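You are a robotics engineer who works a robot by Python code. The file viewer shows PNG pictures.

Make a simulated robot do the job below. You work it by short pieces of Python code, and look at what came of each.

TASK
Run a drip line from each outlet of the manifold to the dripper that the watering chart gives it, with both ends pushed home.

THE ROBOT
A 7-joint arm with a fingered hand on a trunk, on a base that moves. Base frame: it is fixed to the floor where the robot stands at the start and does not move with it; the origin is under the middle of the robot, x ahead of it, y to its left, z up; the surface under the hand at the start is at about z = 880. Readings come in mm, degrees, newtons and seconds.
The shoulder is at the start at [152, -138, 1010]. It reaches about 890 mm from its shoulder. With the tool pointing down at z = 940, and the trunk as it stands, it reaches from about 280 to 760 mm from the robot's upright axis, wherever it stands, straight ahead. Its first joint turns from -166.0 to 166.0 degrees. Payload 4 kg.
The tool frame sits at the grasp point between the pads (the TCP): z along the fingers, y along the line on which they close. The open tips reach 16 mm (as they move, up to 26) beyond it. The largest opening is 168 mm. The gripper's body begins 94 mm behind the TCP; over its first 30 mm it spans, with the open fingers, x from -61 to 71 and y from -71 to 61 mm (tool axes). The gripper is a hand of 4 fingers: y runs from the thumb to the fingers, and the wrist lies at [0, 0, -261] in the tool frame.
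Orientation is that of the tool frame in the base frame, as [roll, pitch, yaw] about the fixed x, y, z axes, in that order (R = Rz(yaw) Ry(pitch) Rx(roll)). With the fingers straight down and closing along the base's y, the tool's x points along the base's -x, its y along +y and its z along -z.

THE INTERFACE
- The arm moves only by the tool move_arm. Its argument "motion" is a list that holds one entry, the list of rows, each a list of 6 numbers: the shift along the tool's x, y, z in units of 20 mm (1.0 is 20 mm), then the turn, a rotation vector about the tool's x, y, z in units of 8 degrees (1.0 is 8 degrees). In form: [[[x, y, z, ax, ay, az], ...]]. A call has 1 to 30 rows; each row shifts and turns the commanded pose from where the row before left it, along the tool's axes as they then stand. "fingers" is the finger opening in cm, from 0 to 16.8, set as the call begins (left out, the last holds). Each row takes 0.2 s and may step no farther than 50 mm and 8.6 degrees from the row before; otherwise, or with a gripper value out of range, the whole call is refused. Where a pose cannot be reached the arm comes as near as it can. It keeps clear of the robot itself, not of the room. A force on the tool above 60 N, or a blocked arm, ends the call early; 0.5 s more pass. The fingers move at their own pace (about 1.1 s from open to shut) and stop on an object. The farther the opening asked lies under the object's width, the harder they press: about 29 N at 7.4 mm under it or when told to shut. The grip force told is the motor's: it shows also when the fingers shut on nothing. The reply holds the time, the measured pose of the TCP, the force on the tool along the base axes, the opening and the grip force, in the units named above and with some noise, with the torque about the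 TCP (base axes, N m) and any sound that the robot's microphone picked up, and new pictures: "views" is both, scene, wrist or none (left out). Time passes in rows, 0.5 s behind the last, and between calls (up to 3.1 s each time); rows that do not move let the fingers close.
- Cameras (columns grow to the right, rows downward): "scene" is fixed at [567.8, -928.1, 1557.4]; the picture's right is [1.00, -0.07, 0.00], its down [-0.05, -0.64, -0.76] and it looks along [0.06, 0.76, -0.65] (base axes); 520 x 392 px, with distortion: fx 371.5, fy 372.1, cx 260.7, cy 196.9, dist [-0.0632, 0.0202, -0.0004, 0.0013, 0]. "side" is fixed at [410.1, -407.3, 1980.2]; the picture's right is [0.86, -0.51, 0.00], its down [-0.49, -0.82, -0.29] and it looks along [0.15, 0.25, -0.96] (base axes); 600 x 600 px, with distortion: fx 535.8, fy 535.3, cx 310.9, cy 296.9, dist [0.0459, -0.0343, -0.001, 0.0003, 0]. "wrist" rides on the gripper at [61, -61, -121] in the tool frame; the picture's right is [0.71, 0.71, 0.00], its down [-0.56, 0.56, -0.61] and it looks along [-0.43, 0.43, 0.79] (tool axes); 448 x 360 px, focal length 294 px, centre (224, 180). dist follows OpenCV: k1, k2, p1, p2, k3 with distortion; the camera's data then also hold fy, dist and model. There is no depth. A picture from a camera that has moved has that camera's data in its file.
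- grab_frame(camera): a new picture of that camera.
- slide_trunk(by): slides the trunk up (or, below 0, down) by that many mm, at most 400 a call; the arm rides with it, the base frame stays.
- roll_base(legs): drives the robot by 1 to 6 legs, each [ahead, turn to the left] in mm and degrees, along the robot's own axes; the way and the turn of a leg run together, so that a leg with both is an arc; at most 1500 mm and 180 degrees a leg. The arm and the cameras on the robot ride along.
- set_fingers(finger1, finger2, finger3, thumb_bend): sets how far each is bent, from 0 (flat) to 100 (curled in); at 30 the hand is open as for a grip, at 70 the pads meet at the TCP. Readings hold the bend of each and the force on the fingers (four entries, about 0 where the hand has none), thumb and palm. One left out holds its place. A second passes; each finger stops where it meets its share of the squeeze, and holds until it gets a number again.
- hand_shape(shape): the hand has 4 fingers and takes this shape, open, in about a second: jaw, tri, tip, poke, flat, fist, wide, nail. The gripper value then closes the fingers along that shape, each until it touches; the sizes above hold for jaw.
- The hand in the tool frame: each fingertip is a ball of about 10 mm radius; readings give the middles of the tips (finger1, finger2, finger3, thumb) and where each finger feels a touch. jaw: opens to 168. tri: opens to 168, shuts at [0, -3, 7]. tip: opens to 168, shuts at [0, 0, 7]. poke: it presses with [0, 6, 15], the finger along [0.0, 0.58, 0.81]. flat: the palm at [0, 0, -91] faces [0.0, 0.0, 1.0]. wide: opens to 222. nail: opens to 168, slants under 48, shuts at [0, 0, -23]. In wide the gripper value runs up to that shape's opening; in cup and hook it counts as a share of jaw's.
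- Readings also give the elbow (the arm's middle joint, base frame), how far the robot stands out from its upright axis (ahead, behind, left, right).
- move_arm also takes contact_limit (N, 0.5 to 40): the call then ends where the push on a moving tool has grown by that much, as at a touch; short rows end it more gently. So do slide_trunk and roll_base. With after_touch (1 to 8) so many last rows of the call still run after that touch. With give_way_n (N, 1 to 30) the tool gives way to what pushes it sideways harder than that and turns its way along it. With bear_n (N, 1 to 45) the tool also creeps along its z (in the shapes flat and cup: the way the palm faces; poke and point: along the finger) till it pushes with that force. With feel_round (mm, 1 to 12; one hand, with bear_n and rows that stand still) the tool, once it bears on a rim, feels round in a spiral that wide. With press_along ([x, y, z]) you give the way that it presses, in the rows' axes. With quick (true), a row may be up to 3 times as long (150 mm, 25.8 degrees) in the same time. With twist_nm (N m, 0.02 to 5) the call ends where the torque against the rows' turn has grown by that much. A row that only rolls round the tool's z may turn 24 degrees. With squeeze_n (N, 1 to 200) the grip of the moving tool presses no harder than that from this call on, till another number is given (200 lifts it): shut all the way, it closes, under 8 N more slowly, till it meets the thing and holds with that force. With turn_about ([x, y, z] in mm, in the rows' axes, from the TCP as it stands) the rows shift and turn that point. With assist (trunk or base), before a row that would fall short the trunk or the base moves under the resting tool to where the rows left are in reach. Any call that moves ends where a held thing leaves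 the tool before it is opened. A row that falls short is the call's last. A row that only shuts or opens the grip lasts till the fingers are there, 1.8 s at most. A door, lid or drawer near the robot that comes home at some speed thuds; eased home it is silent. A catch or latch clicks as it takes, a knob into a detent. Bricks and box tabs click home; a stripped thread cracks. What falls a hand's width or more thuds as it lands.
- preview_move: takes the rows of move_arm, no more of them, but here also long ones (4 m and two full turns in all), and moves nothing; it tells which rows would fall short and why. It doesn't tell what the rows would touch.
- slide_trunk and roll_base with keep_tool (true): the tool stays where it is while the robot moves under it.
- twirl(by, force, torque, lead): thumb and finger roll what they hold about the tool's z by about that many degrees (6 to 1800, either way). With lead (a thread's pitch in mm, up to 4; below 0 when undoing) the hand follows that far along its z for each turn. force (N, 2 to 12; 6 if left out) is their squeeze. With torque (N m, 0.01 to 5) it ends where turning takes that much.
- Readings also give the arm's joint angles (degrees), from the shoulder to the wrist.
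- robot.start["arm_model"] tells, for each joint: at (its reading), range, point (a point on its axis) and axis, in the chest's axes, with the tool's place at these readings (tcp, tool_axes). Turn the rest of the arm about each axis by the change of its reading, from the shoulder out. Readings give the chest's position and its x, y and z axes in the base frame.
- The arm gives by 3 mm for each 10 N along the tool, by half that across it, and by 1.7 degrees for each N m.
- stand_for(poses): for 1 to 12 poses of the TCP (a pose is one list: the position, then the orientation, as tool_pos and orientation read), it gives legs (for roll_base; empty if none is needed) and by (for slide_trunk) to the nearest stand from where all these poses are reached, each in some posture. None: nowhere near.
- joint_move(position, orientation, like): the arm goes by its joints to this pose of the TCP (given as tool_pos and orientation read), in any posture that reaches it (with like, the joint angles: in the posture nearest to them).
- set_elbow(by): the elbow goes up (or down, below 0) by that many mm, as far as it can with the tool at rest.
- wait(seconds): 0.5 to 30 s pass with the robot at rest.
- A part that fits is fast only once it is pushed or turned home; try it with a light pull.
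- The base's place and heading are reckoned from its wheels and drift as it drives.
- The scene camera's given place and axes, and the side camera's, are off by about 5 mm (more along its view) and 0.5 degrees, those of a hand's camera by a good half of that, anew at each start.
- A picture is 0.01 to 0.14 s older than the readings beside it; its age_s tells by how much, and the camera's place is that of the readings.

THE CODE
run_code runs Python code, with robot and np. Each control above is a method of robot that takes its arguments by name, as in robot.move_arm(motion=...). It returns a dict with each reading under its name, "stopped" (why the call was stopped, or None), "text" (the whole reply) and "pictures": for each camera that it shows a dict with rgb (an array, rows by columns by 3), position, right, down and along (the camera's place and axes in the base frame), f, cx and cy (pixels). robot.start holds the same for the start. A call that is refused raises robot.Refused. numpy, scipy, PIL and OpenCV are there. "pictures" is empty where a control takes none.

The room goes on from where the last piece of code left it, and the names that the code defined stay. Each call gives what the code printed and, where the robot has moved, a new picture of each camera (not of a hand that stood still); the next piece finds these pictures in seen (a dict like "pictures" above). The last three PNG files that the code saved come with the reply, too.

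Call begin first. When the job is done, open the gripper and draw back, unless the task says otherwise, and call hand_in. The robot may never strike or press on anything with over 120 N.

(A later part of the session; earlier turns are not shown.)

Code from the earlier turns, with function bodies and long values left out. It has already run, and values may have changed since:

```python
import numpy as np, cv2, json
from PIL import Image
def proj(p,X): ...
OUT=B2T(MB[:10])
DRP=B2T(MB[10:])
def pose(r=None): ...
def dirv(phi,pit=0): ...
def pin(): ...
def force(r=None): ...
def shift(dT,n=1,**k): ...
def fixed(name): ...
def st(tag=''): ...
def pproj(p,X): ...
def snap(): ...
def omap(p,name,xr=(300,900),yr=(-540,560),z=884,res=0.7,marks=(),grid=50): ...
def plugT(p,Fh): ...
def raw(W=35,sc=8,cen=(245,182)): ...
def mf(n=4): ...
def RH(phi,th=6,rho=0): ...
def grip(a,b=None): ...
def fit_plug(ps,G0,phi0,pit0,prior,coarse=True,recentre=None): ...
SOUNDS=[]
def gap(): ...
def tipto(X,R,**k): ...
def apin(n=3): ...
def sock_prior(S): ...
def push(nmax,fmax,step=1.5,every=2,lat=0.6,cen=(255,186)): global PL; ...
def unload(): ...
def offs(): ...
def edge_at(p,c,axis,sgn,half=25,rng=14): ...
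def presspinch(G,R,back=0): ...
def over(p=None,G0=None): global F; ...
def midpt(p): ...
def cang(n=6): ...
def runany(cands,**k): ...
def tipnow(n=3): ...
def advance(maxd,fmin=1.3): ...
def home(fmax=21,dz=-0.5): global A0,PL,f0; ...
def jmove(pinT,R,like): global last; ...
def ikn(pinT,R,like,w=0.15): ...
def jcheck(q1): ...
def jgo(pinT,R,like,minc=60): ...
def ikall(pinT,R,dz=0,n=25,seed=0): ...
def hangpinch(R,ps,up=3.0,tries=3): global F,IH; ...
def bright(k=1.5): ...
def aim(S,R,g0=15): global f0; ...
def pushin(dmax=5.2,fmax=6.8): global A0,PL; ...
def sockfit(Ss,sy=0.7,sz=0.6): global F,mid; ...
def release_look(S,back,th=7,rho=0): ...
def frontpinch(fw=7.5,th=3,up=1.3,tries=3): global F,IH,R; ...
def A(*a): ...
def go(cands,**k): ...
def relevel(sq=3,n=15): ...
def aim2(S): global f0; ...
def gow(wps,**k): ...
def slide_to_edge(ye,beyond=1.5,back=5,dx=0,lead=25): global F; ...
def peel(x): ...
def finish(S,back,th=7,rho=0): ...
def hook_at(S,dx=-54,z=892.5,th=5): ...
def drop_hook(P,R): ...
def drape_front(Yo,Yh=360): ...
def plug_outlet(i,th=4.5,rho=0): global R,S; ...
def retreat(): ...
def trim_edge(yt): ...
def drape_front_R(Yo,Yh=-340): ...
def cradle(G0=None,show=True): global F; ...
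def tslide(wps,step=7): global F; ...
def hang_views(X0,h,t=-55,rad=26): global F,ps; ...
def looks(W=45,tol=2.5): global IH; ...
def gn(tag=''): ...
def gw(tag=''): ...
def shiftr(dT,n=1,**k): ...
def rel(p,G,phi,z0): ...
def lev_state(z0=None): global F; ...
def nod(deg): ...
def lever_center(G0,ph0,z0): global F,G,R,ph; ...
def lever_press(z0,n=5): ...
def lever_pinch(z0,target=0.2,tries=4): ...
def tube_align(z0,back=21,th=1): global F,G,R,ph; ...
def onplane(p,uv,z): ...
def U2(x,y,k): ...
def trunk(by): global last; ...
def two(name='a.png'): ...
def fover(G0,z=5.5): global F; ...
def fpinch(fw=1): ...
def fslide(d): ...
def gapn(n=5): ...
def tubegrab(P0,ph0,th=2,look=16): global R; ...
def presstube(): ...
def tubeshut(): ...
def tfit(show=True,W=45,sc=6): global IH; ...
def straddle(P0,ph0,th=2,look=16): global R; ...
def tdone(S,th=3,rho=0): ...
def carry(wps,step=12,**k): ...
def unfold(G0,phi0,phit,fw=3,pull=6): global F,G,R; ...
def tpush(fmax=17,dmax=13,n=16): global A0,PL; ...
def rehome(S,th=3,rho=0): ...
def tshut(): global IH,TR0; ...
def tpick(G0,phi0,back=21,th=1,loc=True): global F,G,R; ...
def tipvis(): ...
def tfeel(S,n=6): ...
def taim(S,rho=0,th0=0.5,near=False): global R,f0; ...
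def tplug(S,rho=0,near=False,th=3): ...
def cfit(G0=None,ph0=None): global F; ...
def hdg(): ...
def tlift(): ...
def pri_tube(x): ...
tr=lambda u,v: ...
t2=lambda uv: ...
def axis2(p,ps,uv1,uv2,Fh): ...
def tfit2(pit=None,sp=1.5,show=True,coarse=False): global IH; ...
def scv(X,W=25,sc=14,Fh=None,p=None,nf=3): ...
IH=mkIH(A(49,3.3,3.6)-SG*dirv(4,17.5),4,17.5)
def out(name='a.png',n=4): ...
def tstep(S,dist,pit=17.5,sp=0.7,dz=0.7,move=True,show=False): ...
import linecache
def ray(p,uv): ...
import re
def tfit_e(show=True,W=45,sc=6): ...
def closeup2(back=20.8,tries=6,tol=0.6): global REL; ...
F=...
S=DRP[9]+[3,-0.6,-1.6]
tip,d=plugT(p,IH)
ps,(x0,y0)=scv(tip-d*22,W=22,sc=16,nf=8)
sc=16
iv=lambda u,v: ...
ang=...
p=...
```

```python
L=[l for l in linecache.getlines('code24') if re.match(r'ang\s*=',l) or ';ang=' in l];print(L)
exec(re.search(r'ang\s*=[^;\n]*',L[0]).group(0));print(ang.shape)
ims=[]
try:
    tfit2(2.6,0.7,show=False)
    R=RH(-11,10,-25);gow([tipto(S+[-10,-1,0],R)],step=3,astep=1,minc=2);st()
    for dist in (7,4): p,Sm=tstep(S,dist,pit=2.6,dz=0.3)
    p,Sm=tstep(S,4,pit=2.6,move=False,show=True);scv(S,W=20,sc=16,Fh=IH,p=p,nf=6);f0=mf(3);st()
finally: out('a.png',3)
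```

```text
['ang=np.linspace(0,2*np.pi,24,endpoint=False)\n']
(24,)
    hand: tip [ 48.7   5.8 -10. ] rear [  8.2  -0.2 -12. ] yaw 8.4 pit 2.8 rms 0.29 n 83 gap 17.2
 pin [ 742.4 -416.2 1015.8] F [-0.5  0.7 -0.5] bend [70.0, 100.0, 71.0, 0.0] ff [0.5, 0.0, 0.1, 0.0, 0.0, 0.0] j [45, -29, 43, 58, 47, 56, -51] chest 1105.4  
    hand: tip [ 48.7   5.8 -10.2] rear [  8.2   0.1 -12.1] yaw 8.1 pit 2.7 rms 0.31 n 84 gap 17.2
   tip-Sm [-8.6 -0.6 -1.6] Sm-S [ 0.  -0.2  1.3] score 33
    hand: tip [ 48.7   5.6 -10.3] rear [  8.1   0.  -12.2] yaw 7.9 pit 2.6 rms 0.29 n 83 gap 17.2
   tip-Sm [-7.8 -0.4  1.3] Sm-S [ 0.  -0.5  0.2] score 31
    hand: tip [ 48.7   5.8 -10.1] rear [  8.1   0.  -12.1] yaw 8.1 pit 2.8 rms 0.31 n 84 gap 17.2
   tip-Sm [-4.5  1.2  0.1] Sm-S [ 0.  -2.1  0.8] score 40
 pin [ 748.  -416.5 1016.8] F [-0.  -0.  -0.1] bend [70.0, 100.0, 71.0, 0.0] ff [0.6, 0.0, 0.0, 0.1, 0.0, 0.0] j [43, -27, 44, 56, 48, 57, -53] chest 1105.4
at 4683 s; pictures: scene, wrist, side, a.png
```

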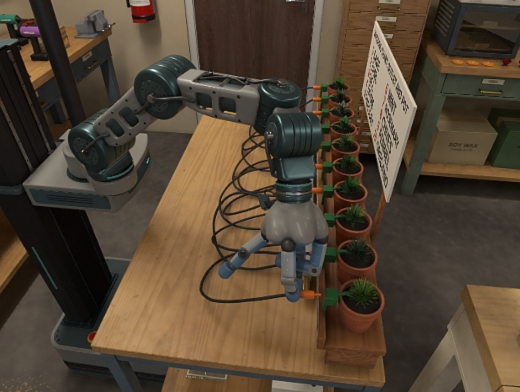

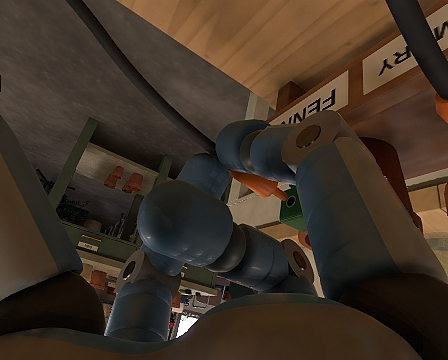

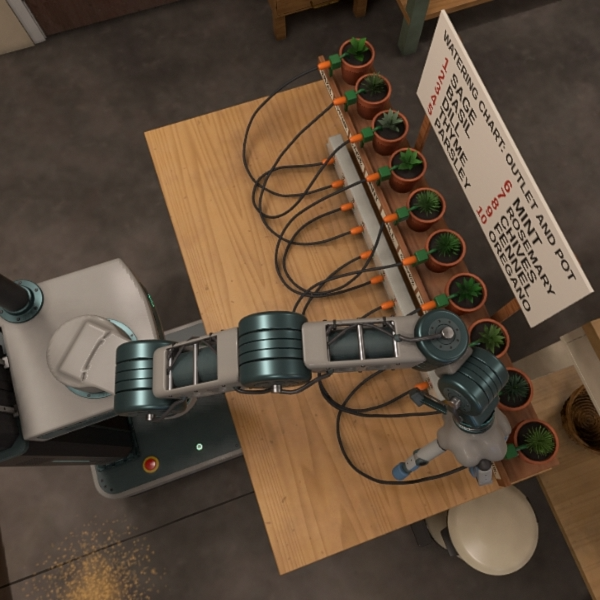

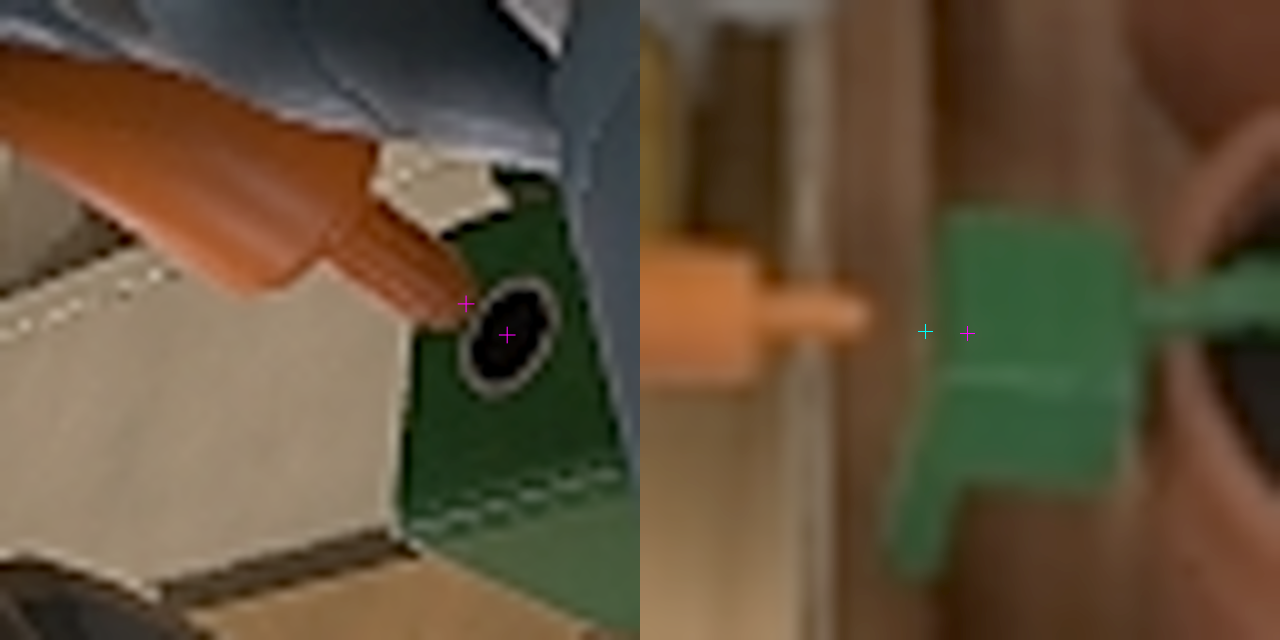

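```python
ims=[]
try:
    rv=(Sm-p['position']);rv/=rv[0];S2=Sm+2.0*rv;print(rv,S2-S)
    p,Sm=tstep(S2,3.5,pit=2.6,dz=0.3);p,Sm=tstep(S2,1.5,pit=2.6,dz=0.3)
    p,Sm=tstep(S2,1,pit=2.6,move=False,show=True);scv(S,W=20,sc=16,Fh=IH,p=p,nf=6);print(mf(3)-f0);st()
finally: out('a.png',3)
```

```text
[ 1.  -1.1 -0.7] [ 2.  -4.3 -0.6]
    hand: tip [ 48.7   5.8 -10.2] rear [  8.1   0.  -12.1] yaw 8.0 pit 2.8 rms 0.32 n 84 gap 17.2
   tip-Sm [-6.5  3.3  1.5] Sm-S [0. 0. 0.] score 45
    hand: tip [ 48.7   5.6 -10.3] rear [  8.1   0.  -12.2] yaw 7.8 pit 2.7 rms 0.30 n 83 gap 17.2
   tip-Sm [-2.2 -1.1  0.6] Sm-S [ 0.   2.9 -0.2] score 39
    hand: tip [ 48.6   5.5 -10.3] rear [  8.    0.1 -12.2] yaw 7.6 pit 2.6 rms 0.33 n 82 gap 17.2
   tip-Sm [-1.9  0.7  0.7] Sm-S [0.  1.2 0.2] score 40
[0.2 0.3 0.2]
 pin [ 752.6 -416.8 1016.1] F [0.2 0.2 0.1] bend [70.0, 100.0, 71.0, 0.0] ff [0.5, 0.0, 0.1, 0.0, 0.0, 0.0] j [41, -25, 46, 54, 49, 58, -54] chest 1105.4
at 4686 s; pictures: scene, wrist, side, a.png
```

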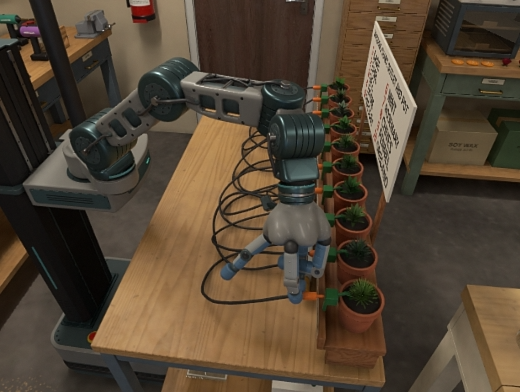

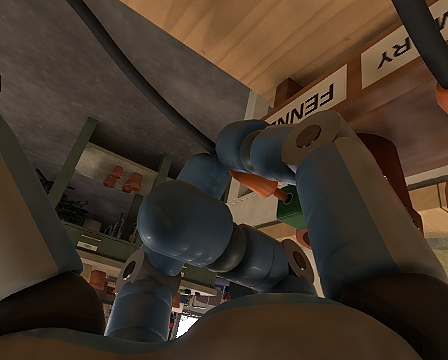

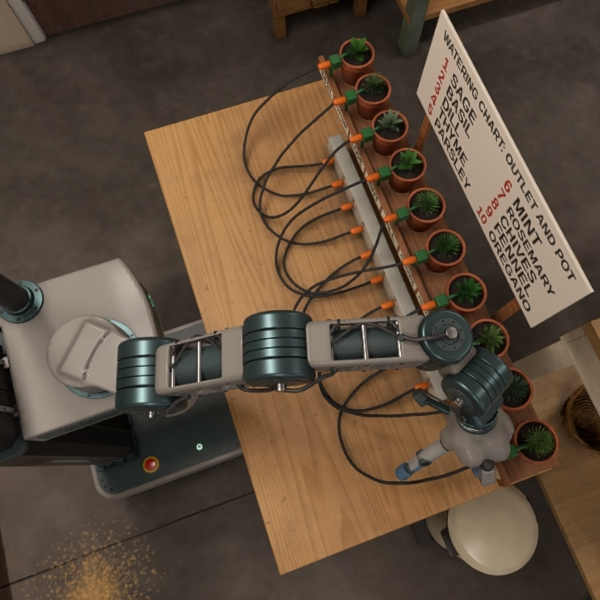

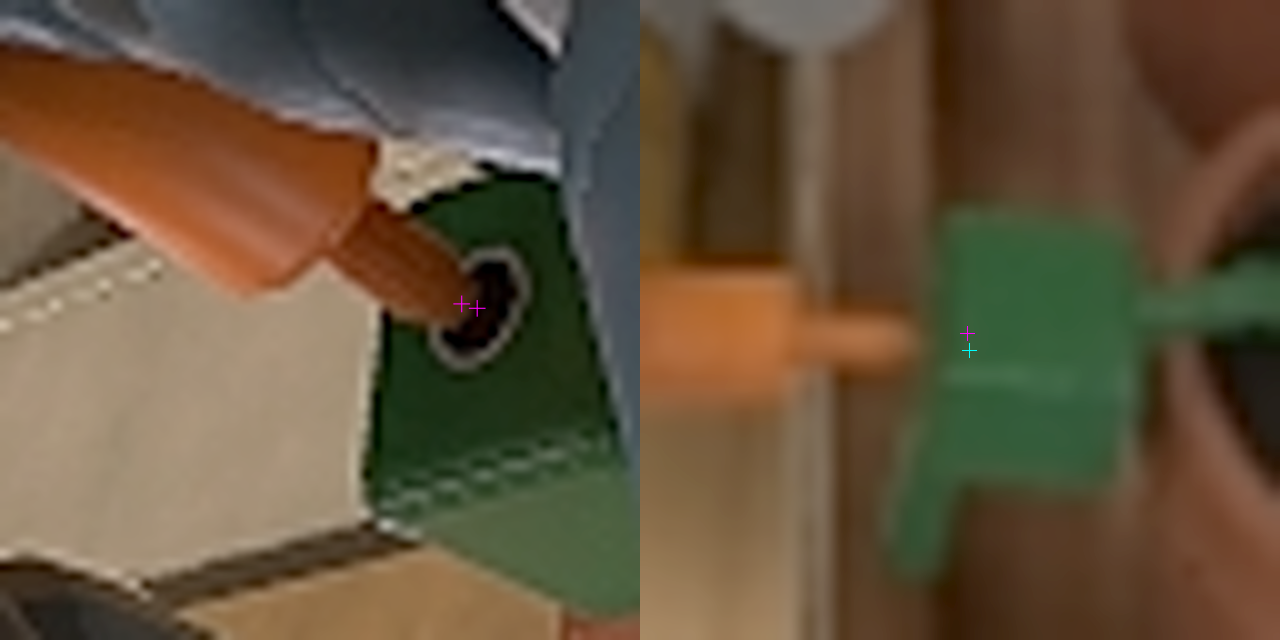

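```python
ims=[];f0=mf(3)
for i in range(5):
    shift([1.5,0,0.0],n=3);f=mf(3)-f0;print(i,f,pin().round(1),gap()[0]);raw(32,9,(272,196))
    if f[0]<-1.3: break
scv(S,W=20,sc=16,nf=5);out('a.png',4)
```

```text
0 [-0.   0.2  0.1] [ 753.5 -418.4 1016.5] 17.2
1 [-0.2 -0.2  0.3] [ 755.7 -418.9 1016.3] 17.2
2 [-1.7 -0.   0. ] [ 756.4 -417.7 1016.9] 17.2
at 4692 s; pictures: scene, wrist, side, a.png
```

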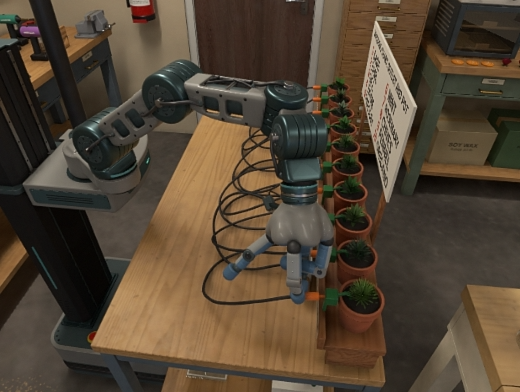

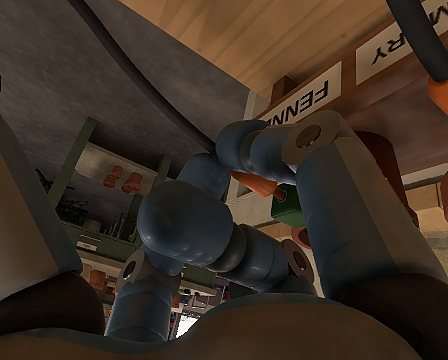

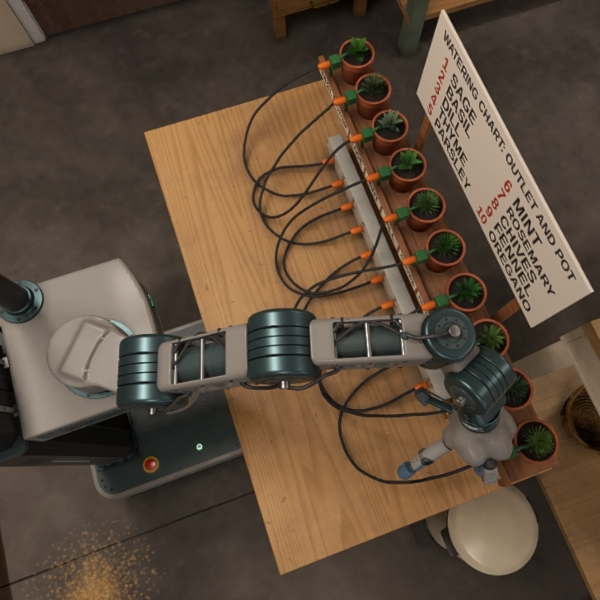

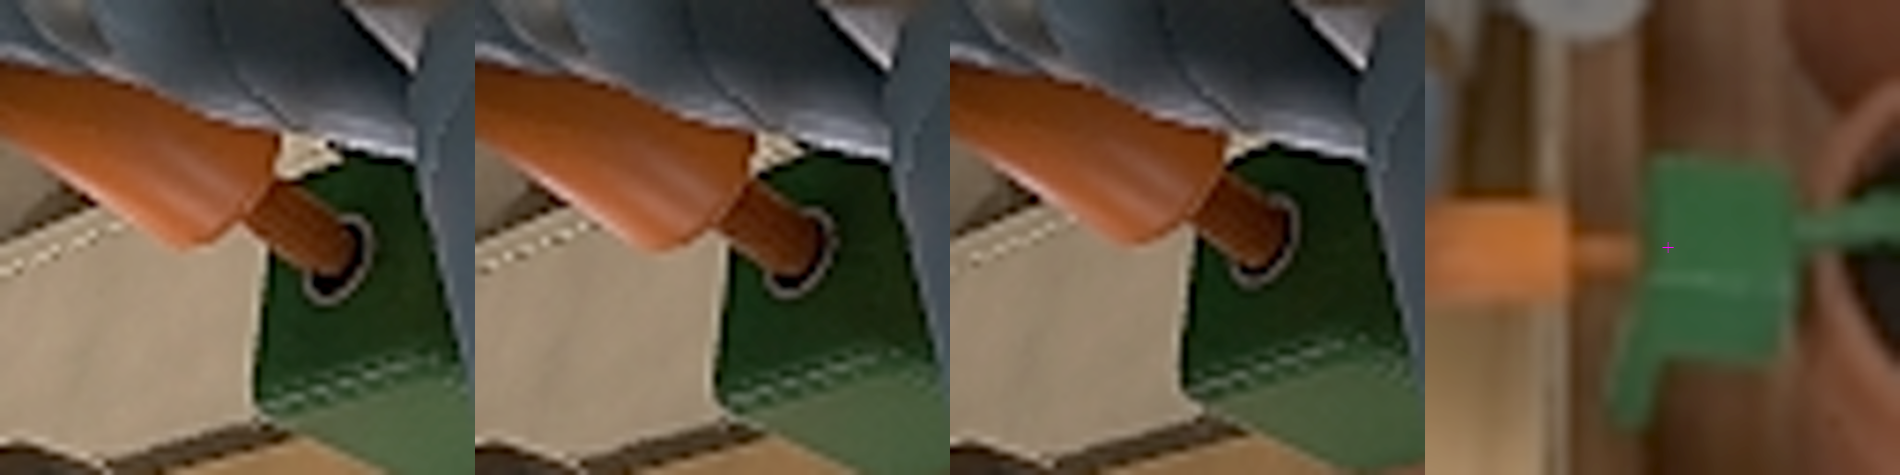

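```python
ims=[];a0=pin()
for i in range(2):
    shift([0.4,0,2.4],n=3);f=mf(2)-f0;print(i,f,(pin()-a0).round(1),gap()[0])
raw(40,8,(262,192));scv(S+[-12,0,0],W=24,sc=14,nf=5)
shift([2.5,0,0],n=4);f=mf(2)-f0;print(f,(pin()-a0).round(1),gap()[0]);p=raw(40,8,(262,192));scv(S+[-12,0,0],W=24,sc=14,nf=5);st();out('a.png',4)
```

```text
0 [-2.2  0.1  0. ] [-0.1 -0.5  2.4] 17.0
1 [-3.   0.  -0.5] [ 0.4 -1.5  4.8] 17.0
[-4.1  0.2 -0.2] [ 3.1 -1.4  4.2] 17.0
 pin [ 759.5 -419.  1021.1] F [-4.1 -0.5 -0.1] bend [70.0, 100.0, 71.0, 0.0] ff [0.8, 0.1, 0.0, 0.1, 0.0, 0.0] j [37, -19, 48, 49, 52, 59, -58] chest 1105.4
at 4697 s; pictures: scene, wrist, side, a.png
```

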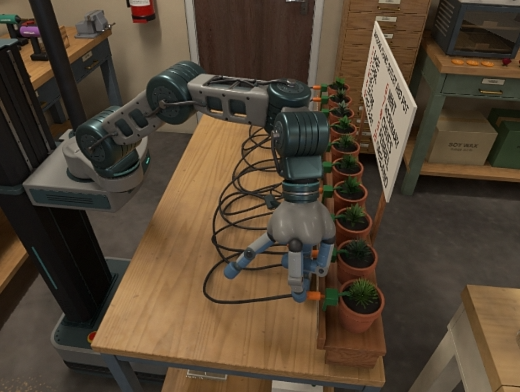

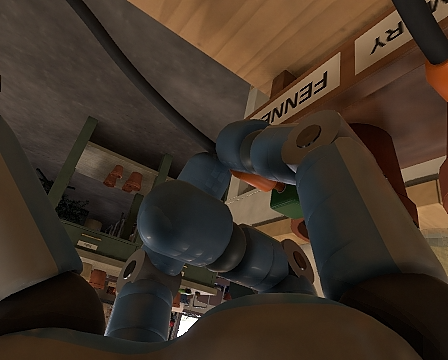

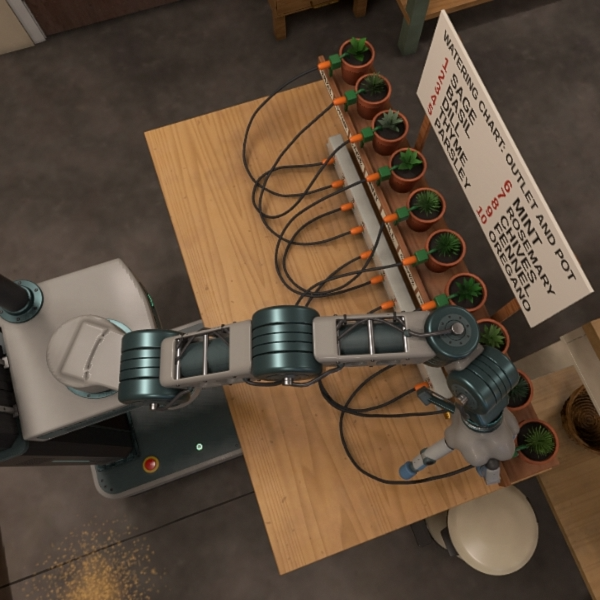

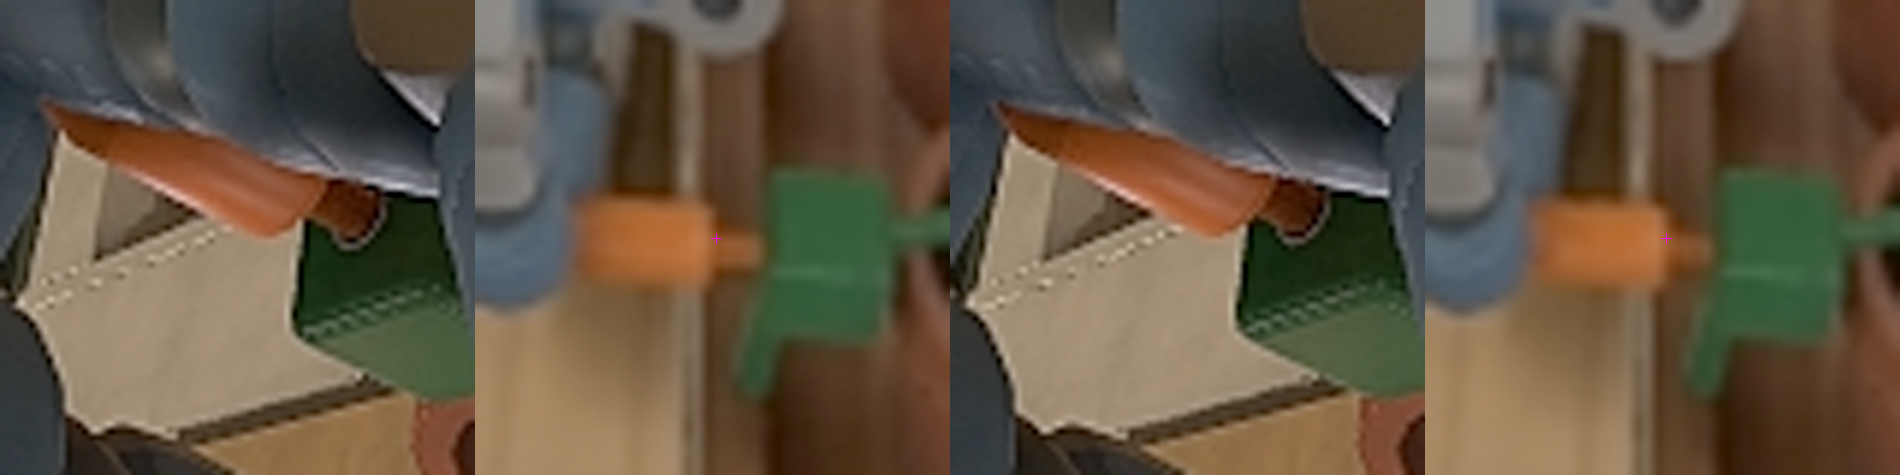

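```python
ims=[]
ok=tpush(fmax=14,dmax=11);print(ok,SOUNDS[-2:]);scv(S+[-12,0,0],W=24,sc=14,nf=5);st();out('a.png',3)
```

```text
in [ 0.8 -0.2 -0.2] F [-4.2 -0.3 -0.3] 18.2 [0.0, 0.1]
  in [ 2.2 -0.6  0.5] F [-5.7 -0.1 -0.1] 17.4 [1.1, 0.1]
  in [1.4 0.2 0.2] F [-7.5  0.1  0.4] 15.9 [1.4, 1.1]
  in [ 2.7 -1.7  0.2] F [-8.2 -0.1  0.4] 15.9 [1.6, 1.3]
  in [ 2.3  0.2 -1.5] F [-9.5  0.   0.6] 15.9 [1.6, 2.0]
  in [ 4.  -0.4  1.4] F [-10.4   0.2   0.2] 15.9 [2.0, 2.1]
   >> heard: snap
  in [8.1 0.8 0.8] F [-8.8  0.3  0.5] 16.3 [2.0, 2.3]
True [(4581.1, 'heard: snap'), (4710.2, 'heard: snap')]
 pin [ 767.6 -418.3 1021.9] F [-8.4  0.3  0.1] bend [71.0, 100.0, 71.0, 0.0] ff [2.0, 0.1, 2.2, 0.0, 0.0, 0.0] j [29, -10, 52, 42, 55, 61, -64] chest 1105.6
at 4711 s; pictures: scene, wrist, side, a.png
```

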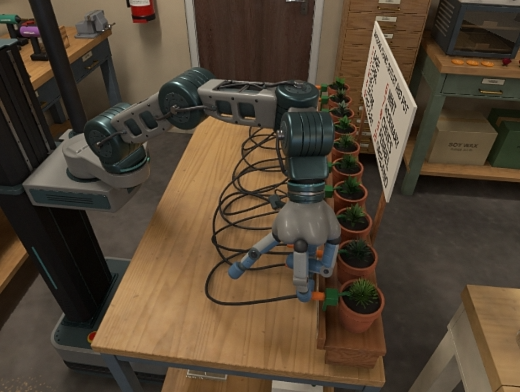

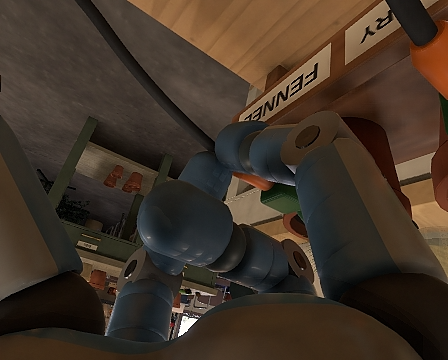

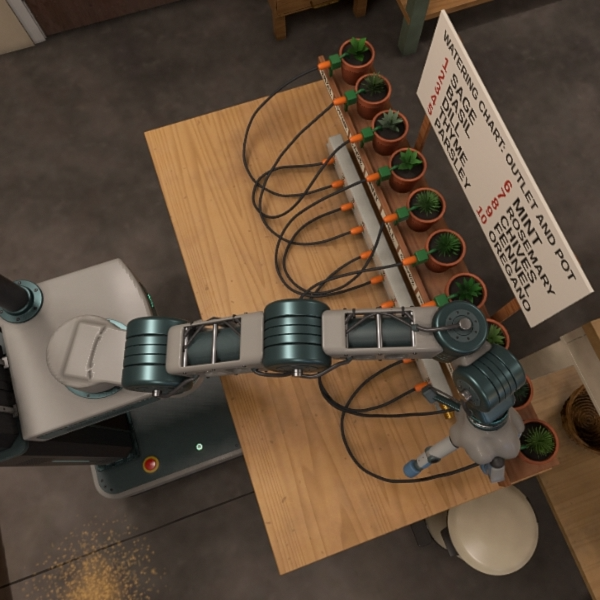

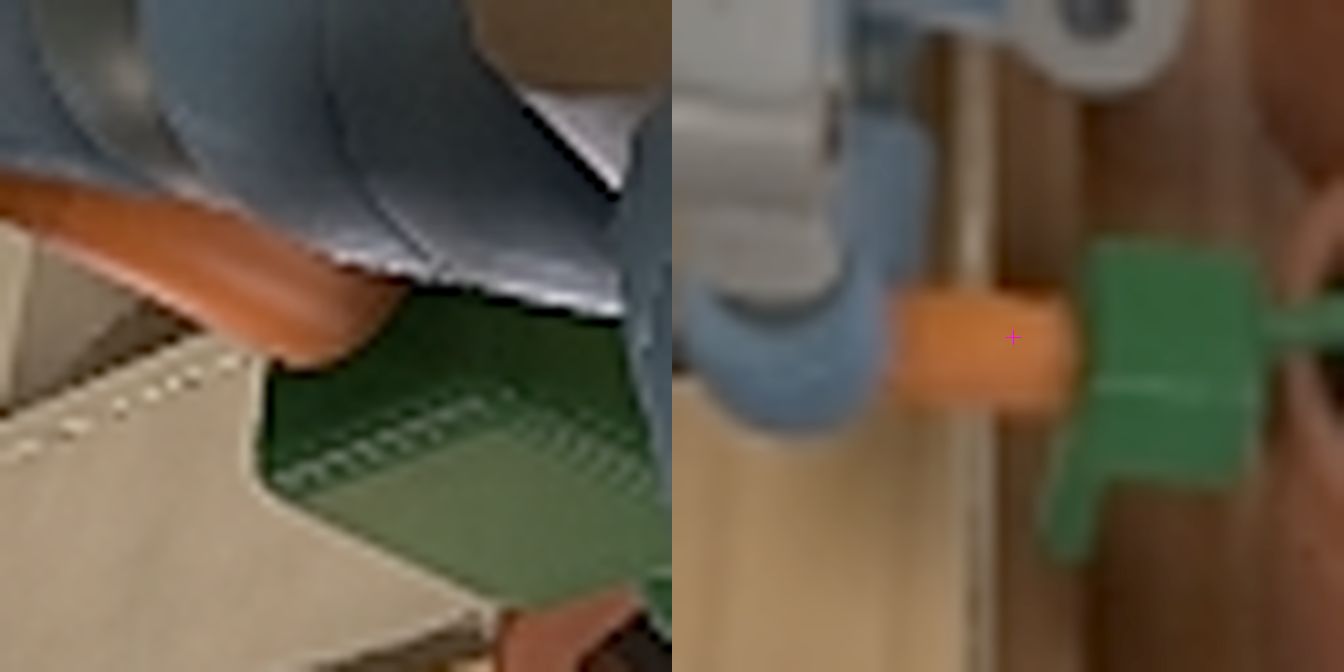

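```python
ims=[]
try:
    f=mf(2)-f0;shift([min(-2,f[0]*0.55),0,0.3],n=2);grip(66);grip(65);gw('open')
    upv=-pose()[1][:,2];shiftr(upv*13+[-4,0,0],n=4,contact_limit=3);gw('up')
    sockfit(S,sy=1.5,sz=1.2);print('G-S',F['G']-S);scv(S+[-12,0,0],W=24,sc=14,nf=5)
    shiftr(upv*35+[-20,0,10],n=6,contact_limit=3);st()
finally: out()
```

```text
open F [-0.2  0.1  0.3] b [65.0, 65.0] ff [0.1, 0.0] tip z [1012.7 1029.9] gap 39.9 touch []
up F [-1.2 -0.8 -0.5] b [65.0, 65.0] ff [0.0, 0.0] tip z [1024.7 1041.9] gap 39.9 touch []
G [ 784.7 -418.4 1018.6] phi -1.3 pit 1.6 rms 0.30 n 52
G-mid [ 25.3  -6.7 -14.7]
G-S [-16.1   0.6  -0.6]
 pin [ 737.  -397.6 1073.9] F [ 0.4 -0.5 -0.4] bend [65.0, 100.0, 65.0, 0.0] ff [0.0, 0.0, 0.1, 0.0, 0.0, 0.0] j [31, -14, 40, 52, 59, 62, -66] chest 1104.3
at 4719 s; pictures: scene, wrist, side, a.png
```

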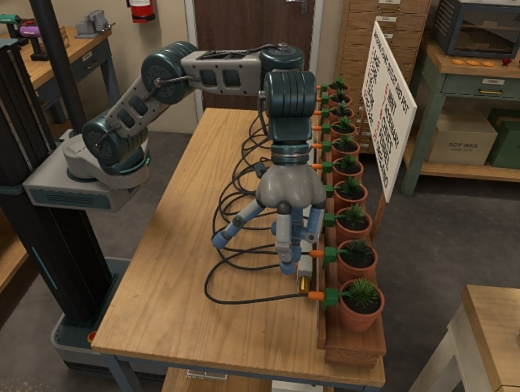

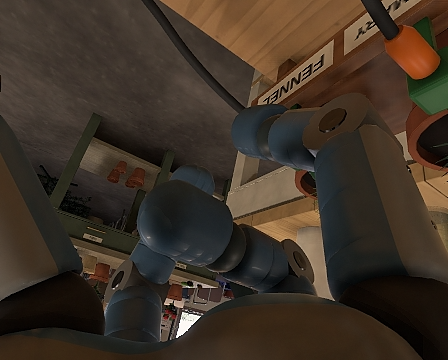

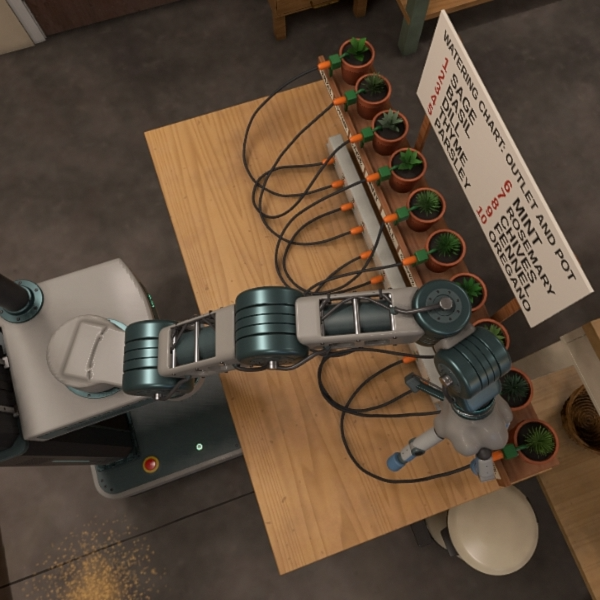

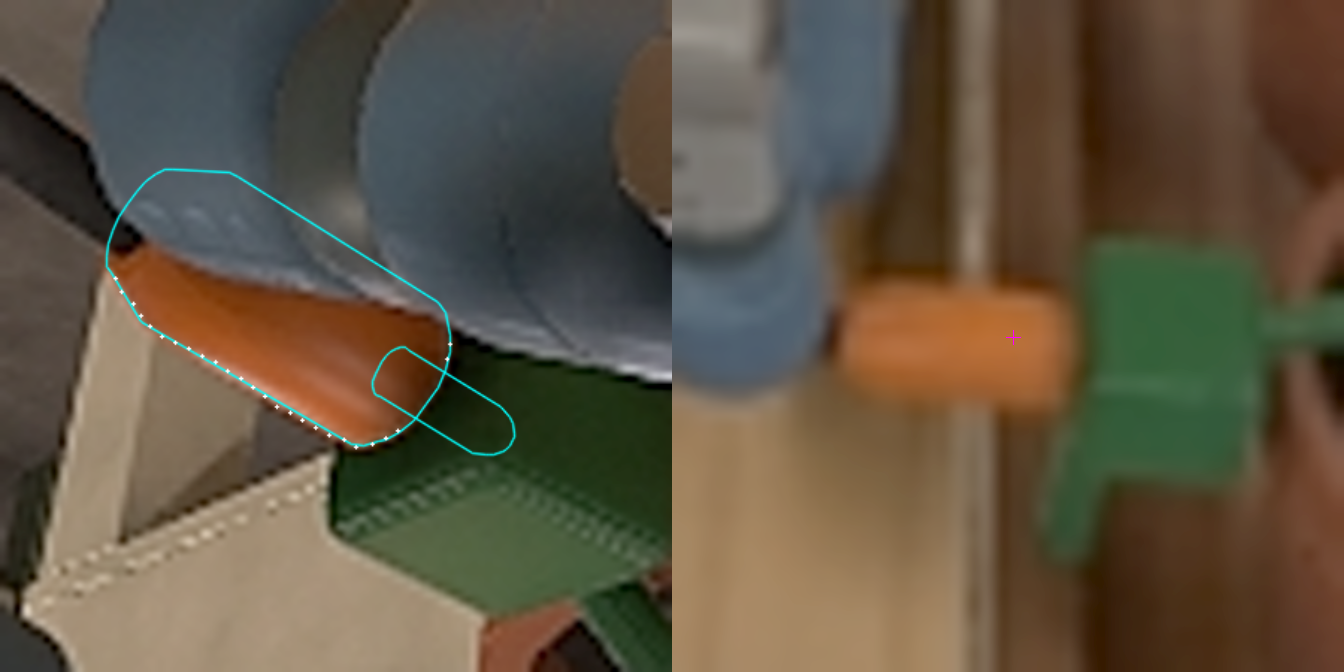

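```python
ims=[];SW=[]
go([(A(700,-390,1120),RH(-5,10,-15))],contact_limit=3);grip(45)
for y in (-400,-305,-210,-115,-20,75,170,265,350):
    R_=RH(0,12 if abs(y)>250 else 8,-12 if y<-350 else (10 if y>300 else 0))
    try: go([(A(715,y,1115),R_)],step=20)
    except Exception as e: print(y,e);continue
    SW.append(snap());print(y,pin().round(),force())
def crop(p,X,W=26,sc=6):
    c=pproj(p,np.array(X,float));x0,y0=np.round(c-W).astype(int)
    if x0<0 or y0<0 or x0+2*W>448 or y0+2*W>360: return None
    im=cv2.resize(np.ascontiguousarray(p['rgb'][y0:y0+2*W,x0:x0+2*W]),None,fx=sc,fy=sc,interpolation=cv2.INTER_CUBIC);return (255*(im/255.)**0.7).astype(np.uint8)
Image.fromarray(np.vstack([np.hstack([q['rgb'] for q in SW[i:i+3]]) for i in range(0,len(SW)-2,3)])).save('a.png')
```

```text
-400 [ 717. -402. 1113.] [ 0.5 -0.   0.2]
-305 [ 715. -303. 1117.] [ 0.5  1.  -0.5]
-210 [ 716. -210. 1115.] [-0.4  0.4  0. ]
-115 [ 716. -117. 1115.] [0.1 0.  0.5]
-20 [ 713.  -19. 1113.] [ 0.1 -0.  -0.3]
75 [ 715.   74. 1117.] [ 0.3 -0.   0.3]
170 [ 713.  171. 1115.] [ 0.4 -0.5  0. ]
265 [ 716.  264. 1114.] [-0.3  0.1  0.4]
350 [ 717.  353. 1117.] [ 0.5  0.3 -0.4]
at 4739 s; pictures: scene, wrist, side, a.png
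```

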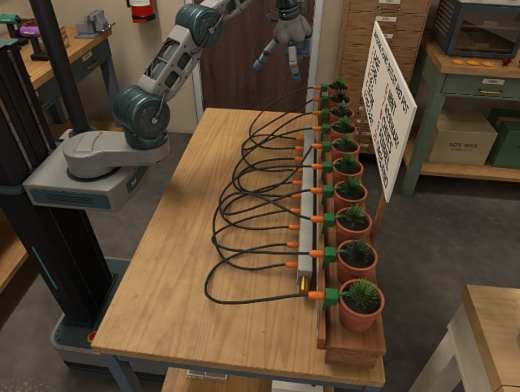

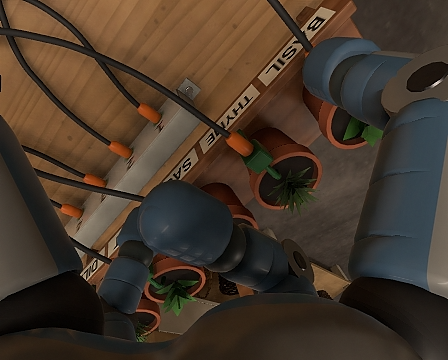

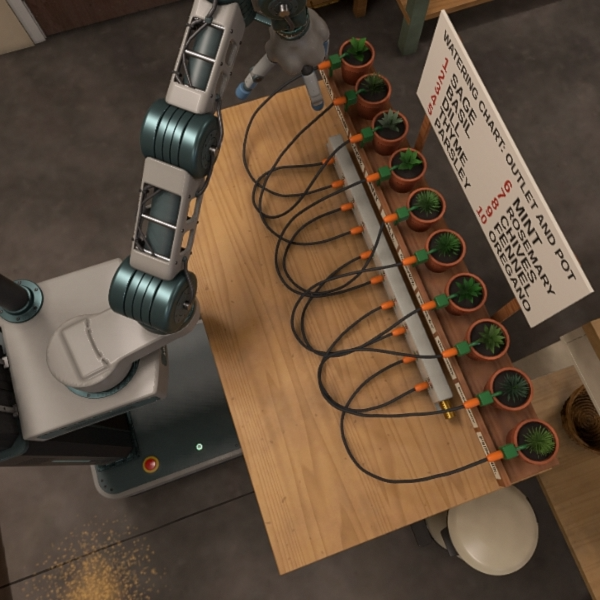

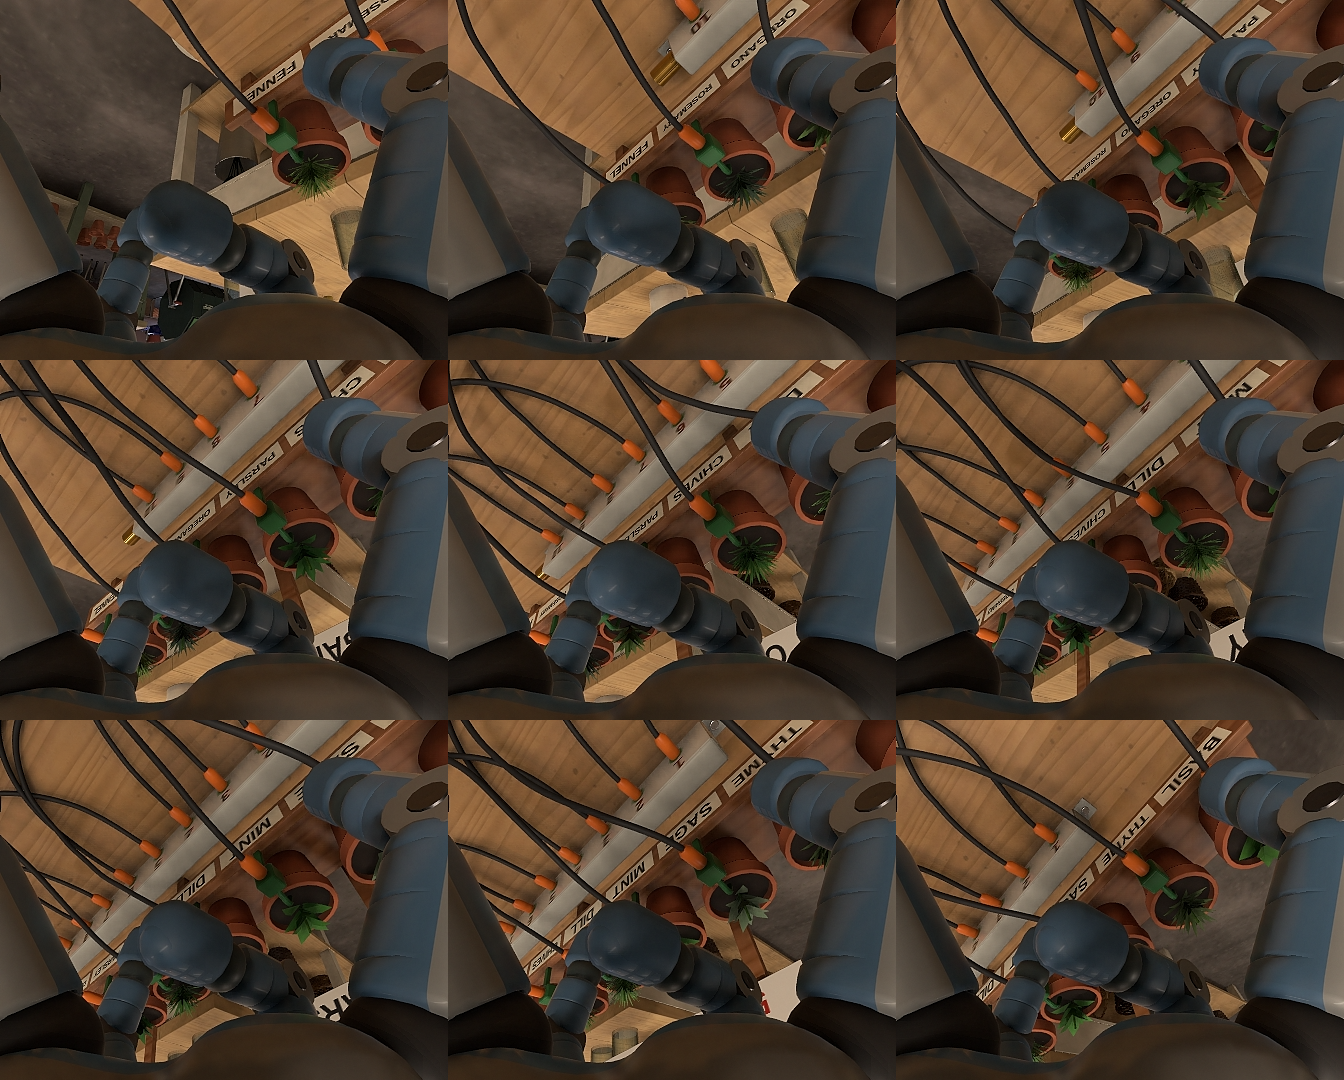

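```python
try:
    go([(A(715,430,1112),RH(0,14,22))],step=15);SW.append(snap())
except Exception as e: print(e)
def best(X,tgt):
    o=[]
    for q in SW:
        c=pproj(q,np.array(X,float))
        if (np.array(X)-q['position'])@q['along']>0: o.append((np.linalg.norm(c-tgt),q))
    return min(o,key=lambda t:t[0])[1]
T1=[];T2=[]
for i in range(10):
    X=DRP[i]+[-6,0,0];im=crop(best(X,A(250,130)),X,W=24,sc=7);T1.append(im if im is not None else np.zeros((336,336,3),np.uint8));cv2.putText(T1[-1],'d%d'%(i+1),(5,22),0,0.8,(0,255,255),2)
    X=OUT[i]+[-6,0,0];im=crop(best(X,A(215,60)),X,W=21,sc=8);T2.append(im if im is not None else np.zeros((336,336,3),np.uint8));cv2.putText(T2[-1],'o%d'%(i+1),(5,22),0,0.8,(0,255,255),2)
Image.fromarray(np.vstack([np.hstack(T1[:5]),np.hstack(T1[5:])])).save('a.png');Image.fromarray(np.vstack([np.hstack(T2[:5]),np.hstack(T2[5:])])).save('b.png')
```

```text
at 4741 s; pictures: scene, wrist, side, a.png, b.png
```

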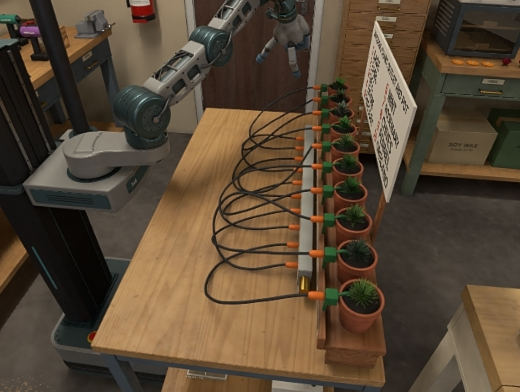

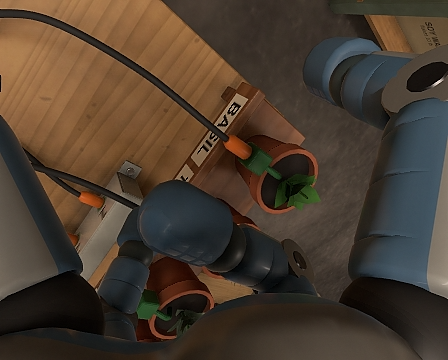

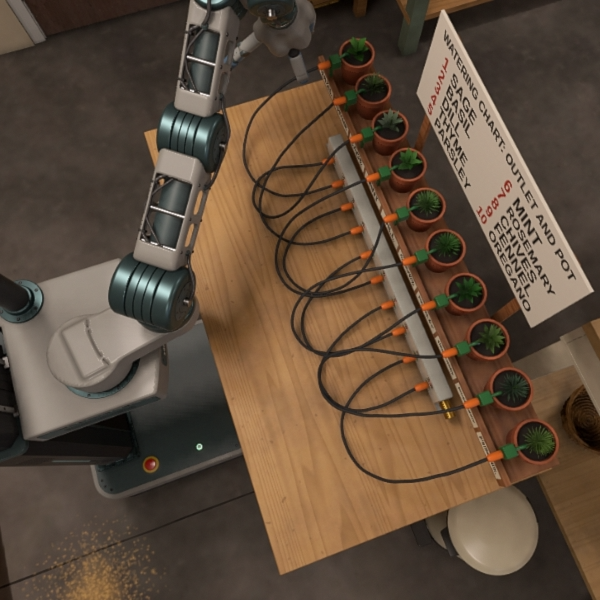

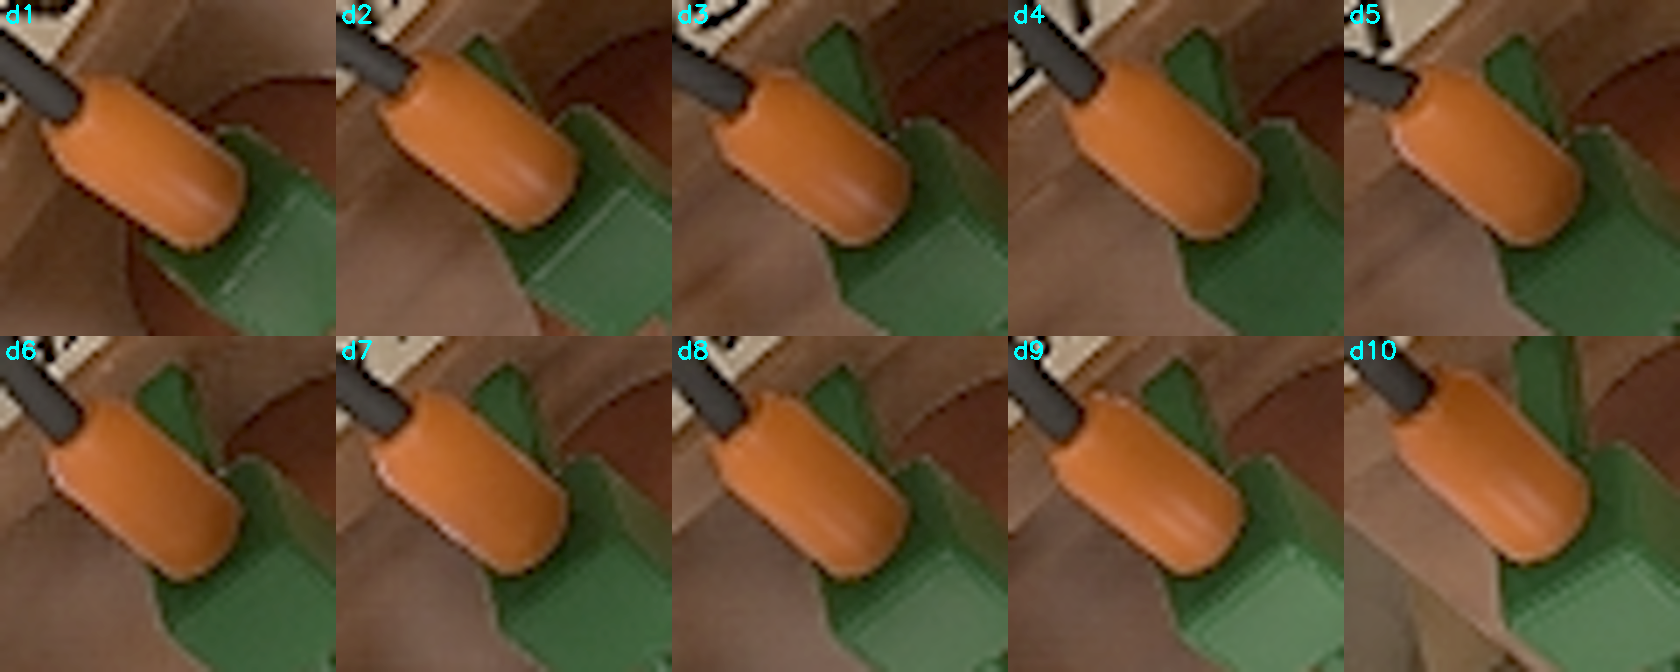

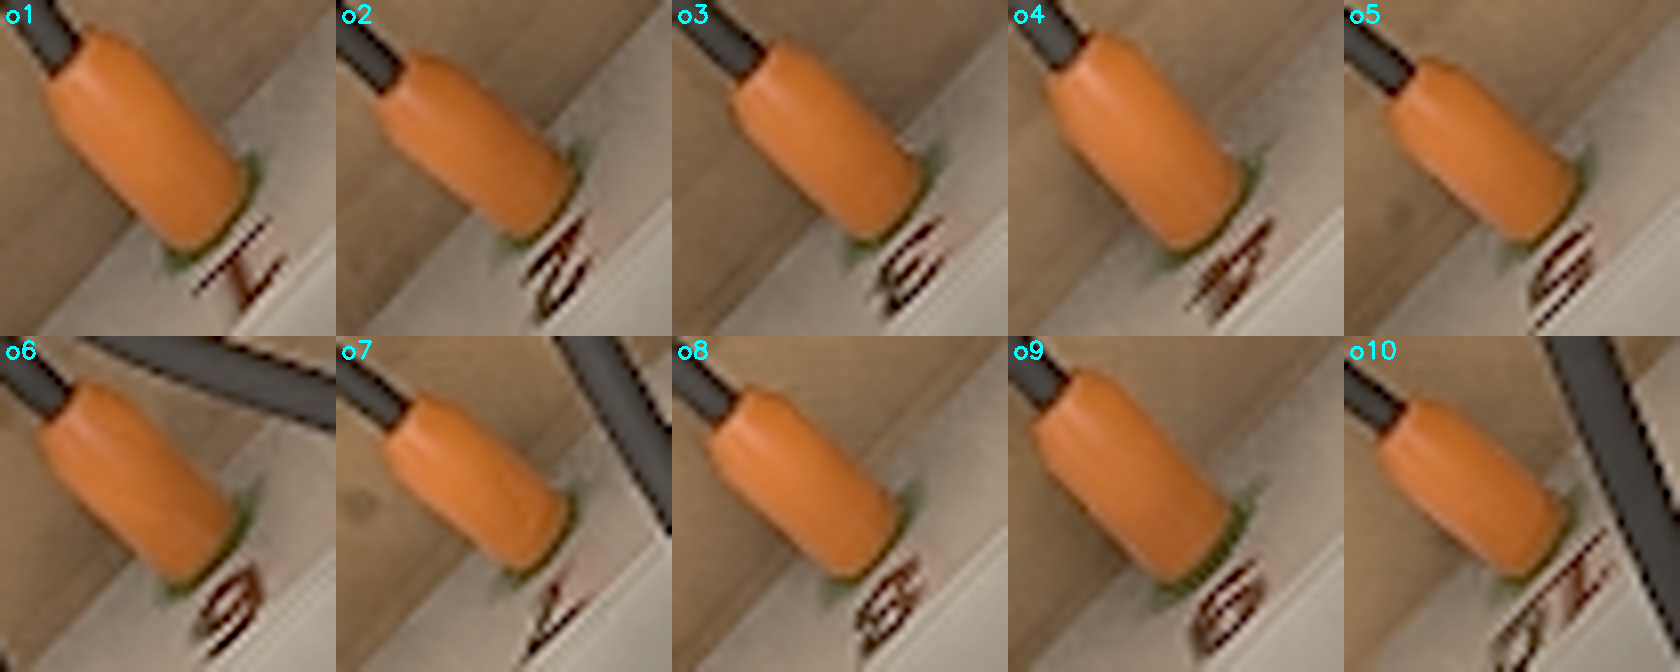

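```python
go([(A(660,400,1140),RH(10,10,10)),(A(520,400,1160),RH(40,4,0))],step=20);st()
def sfit(q,Ss):
    def pri_sock(x):
        d=dirv(x[3],x[4]);g=x[:3]+d*(Ss[0]-x[0])/d[0]
        return [x[3]/1.,x[4]/1.,(g[1]-Ss[1])/1.5,(g[2]-Ss[2])/0.3]
    return fit_plug(q,Ss+[-14,0,0],0,0,pri_sock,recentre=False)
ps=fixed('side');acc=np.mean([ps['rgb'].astype(float)]+[fixed('side')['rgb'].astype(float) for _ in range(7)],0).astype(np.uint8);ps=dict(ps);ps['rgb']=acc
def extent(X0,z):
    xs=np.arange(-45,15,0.25);P=np.c_[X0[0]+xs,np.full(len(xs),X0[1]),np.full(len(xs),z)];o=[]
    for dy in (-4.5,4.5):
        uv=proj(ps,P+[0,dy,0]).astype(np.float32);c=cv2.remap(acc.astype(np.float32),uv[None,:,0],uv[None,:,1],cv2.INTER_LINEAR)[0]
        w=np.clip(((c[:,0]-c[:,2])/c.sum(1)-0.36)/0.1,0,1)*(c[:,0]>120);o.append((w*xs).sum()/max(w.sum(),1e-6))
    return np.round(o,1)
print('outlets',[extent(OUT[i],OUT[i][2]).tolist() for i in range(10)])
print('drippers',[extent(DRP[i],DRP[i][2]).tolist() for i in range(10)])
omap(ps,'a.png',(470,900),(-480,560),z=930,res=0.55)
ch=cv2.resize(acc[0:340,400:600],None,fx=4,fy=4,interpolation=cv2.INTER_CUBIC);Image.fromarray(ch).rotate(62,expand=True,resample=Image.BICUBIC).save('b.png')
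```

```text
pin [ 517.8  399.5 1158.7] F [0.3 0.3 0.3] bend [45.0, 100.0, 45.0, 0.0] ff [0.0, 0.1, 0.0, 0.1, 0.0, 0.1] j [-62, 20, 8, 75, -5, 92, 6] chest 1106.6  
outlets [[-13.6, -26.7], [-19.8, -18.5], [-19.8, -18.3], [-19.3, -18.1], [-22.3, -19.2], [-20.1, -19.5], [-19.2, -18.9], [-18.9, -18.3], [-22.4, -27.1], [-18.8, -20.1]]
drippers [[-17.0, -16.0], [-17.3, -15.5], [-17.1, -14.7], [-17.0, -15.2], [-17.6, -15.5], [-17.7, -16.1], [-19.1, -17.1], [-18.1, -17.8], [-19.8, -19.0], [-20.1, -19.8]]
at 4744 s; pictures: scene, wrist, side, a.png, b.png
```

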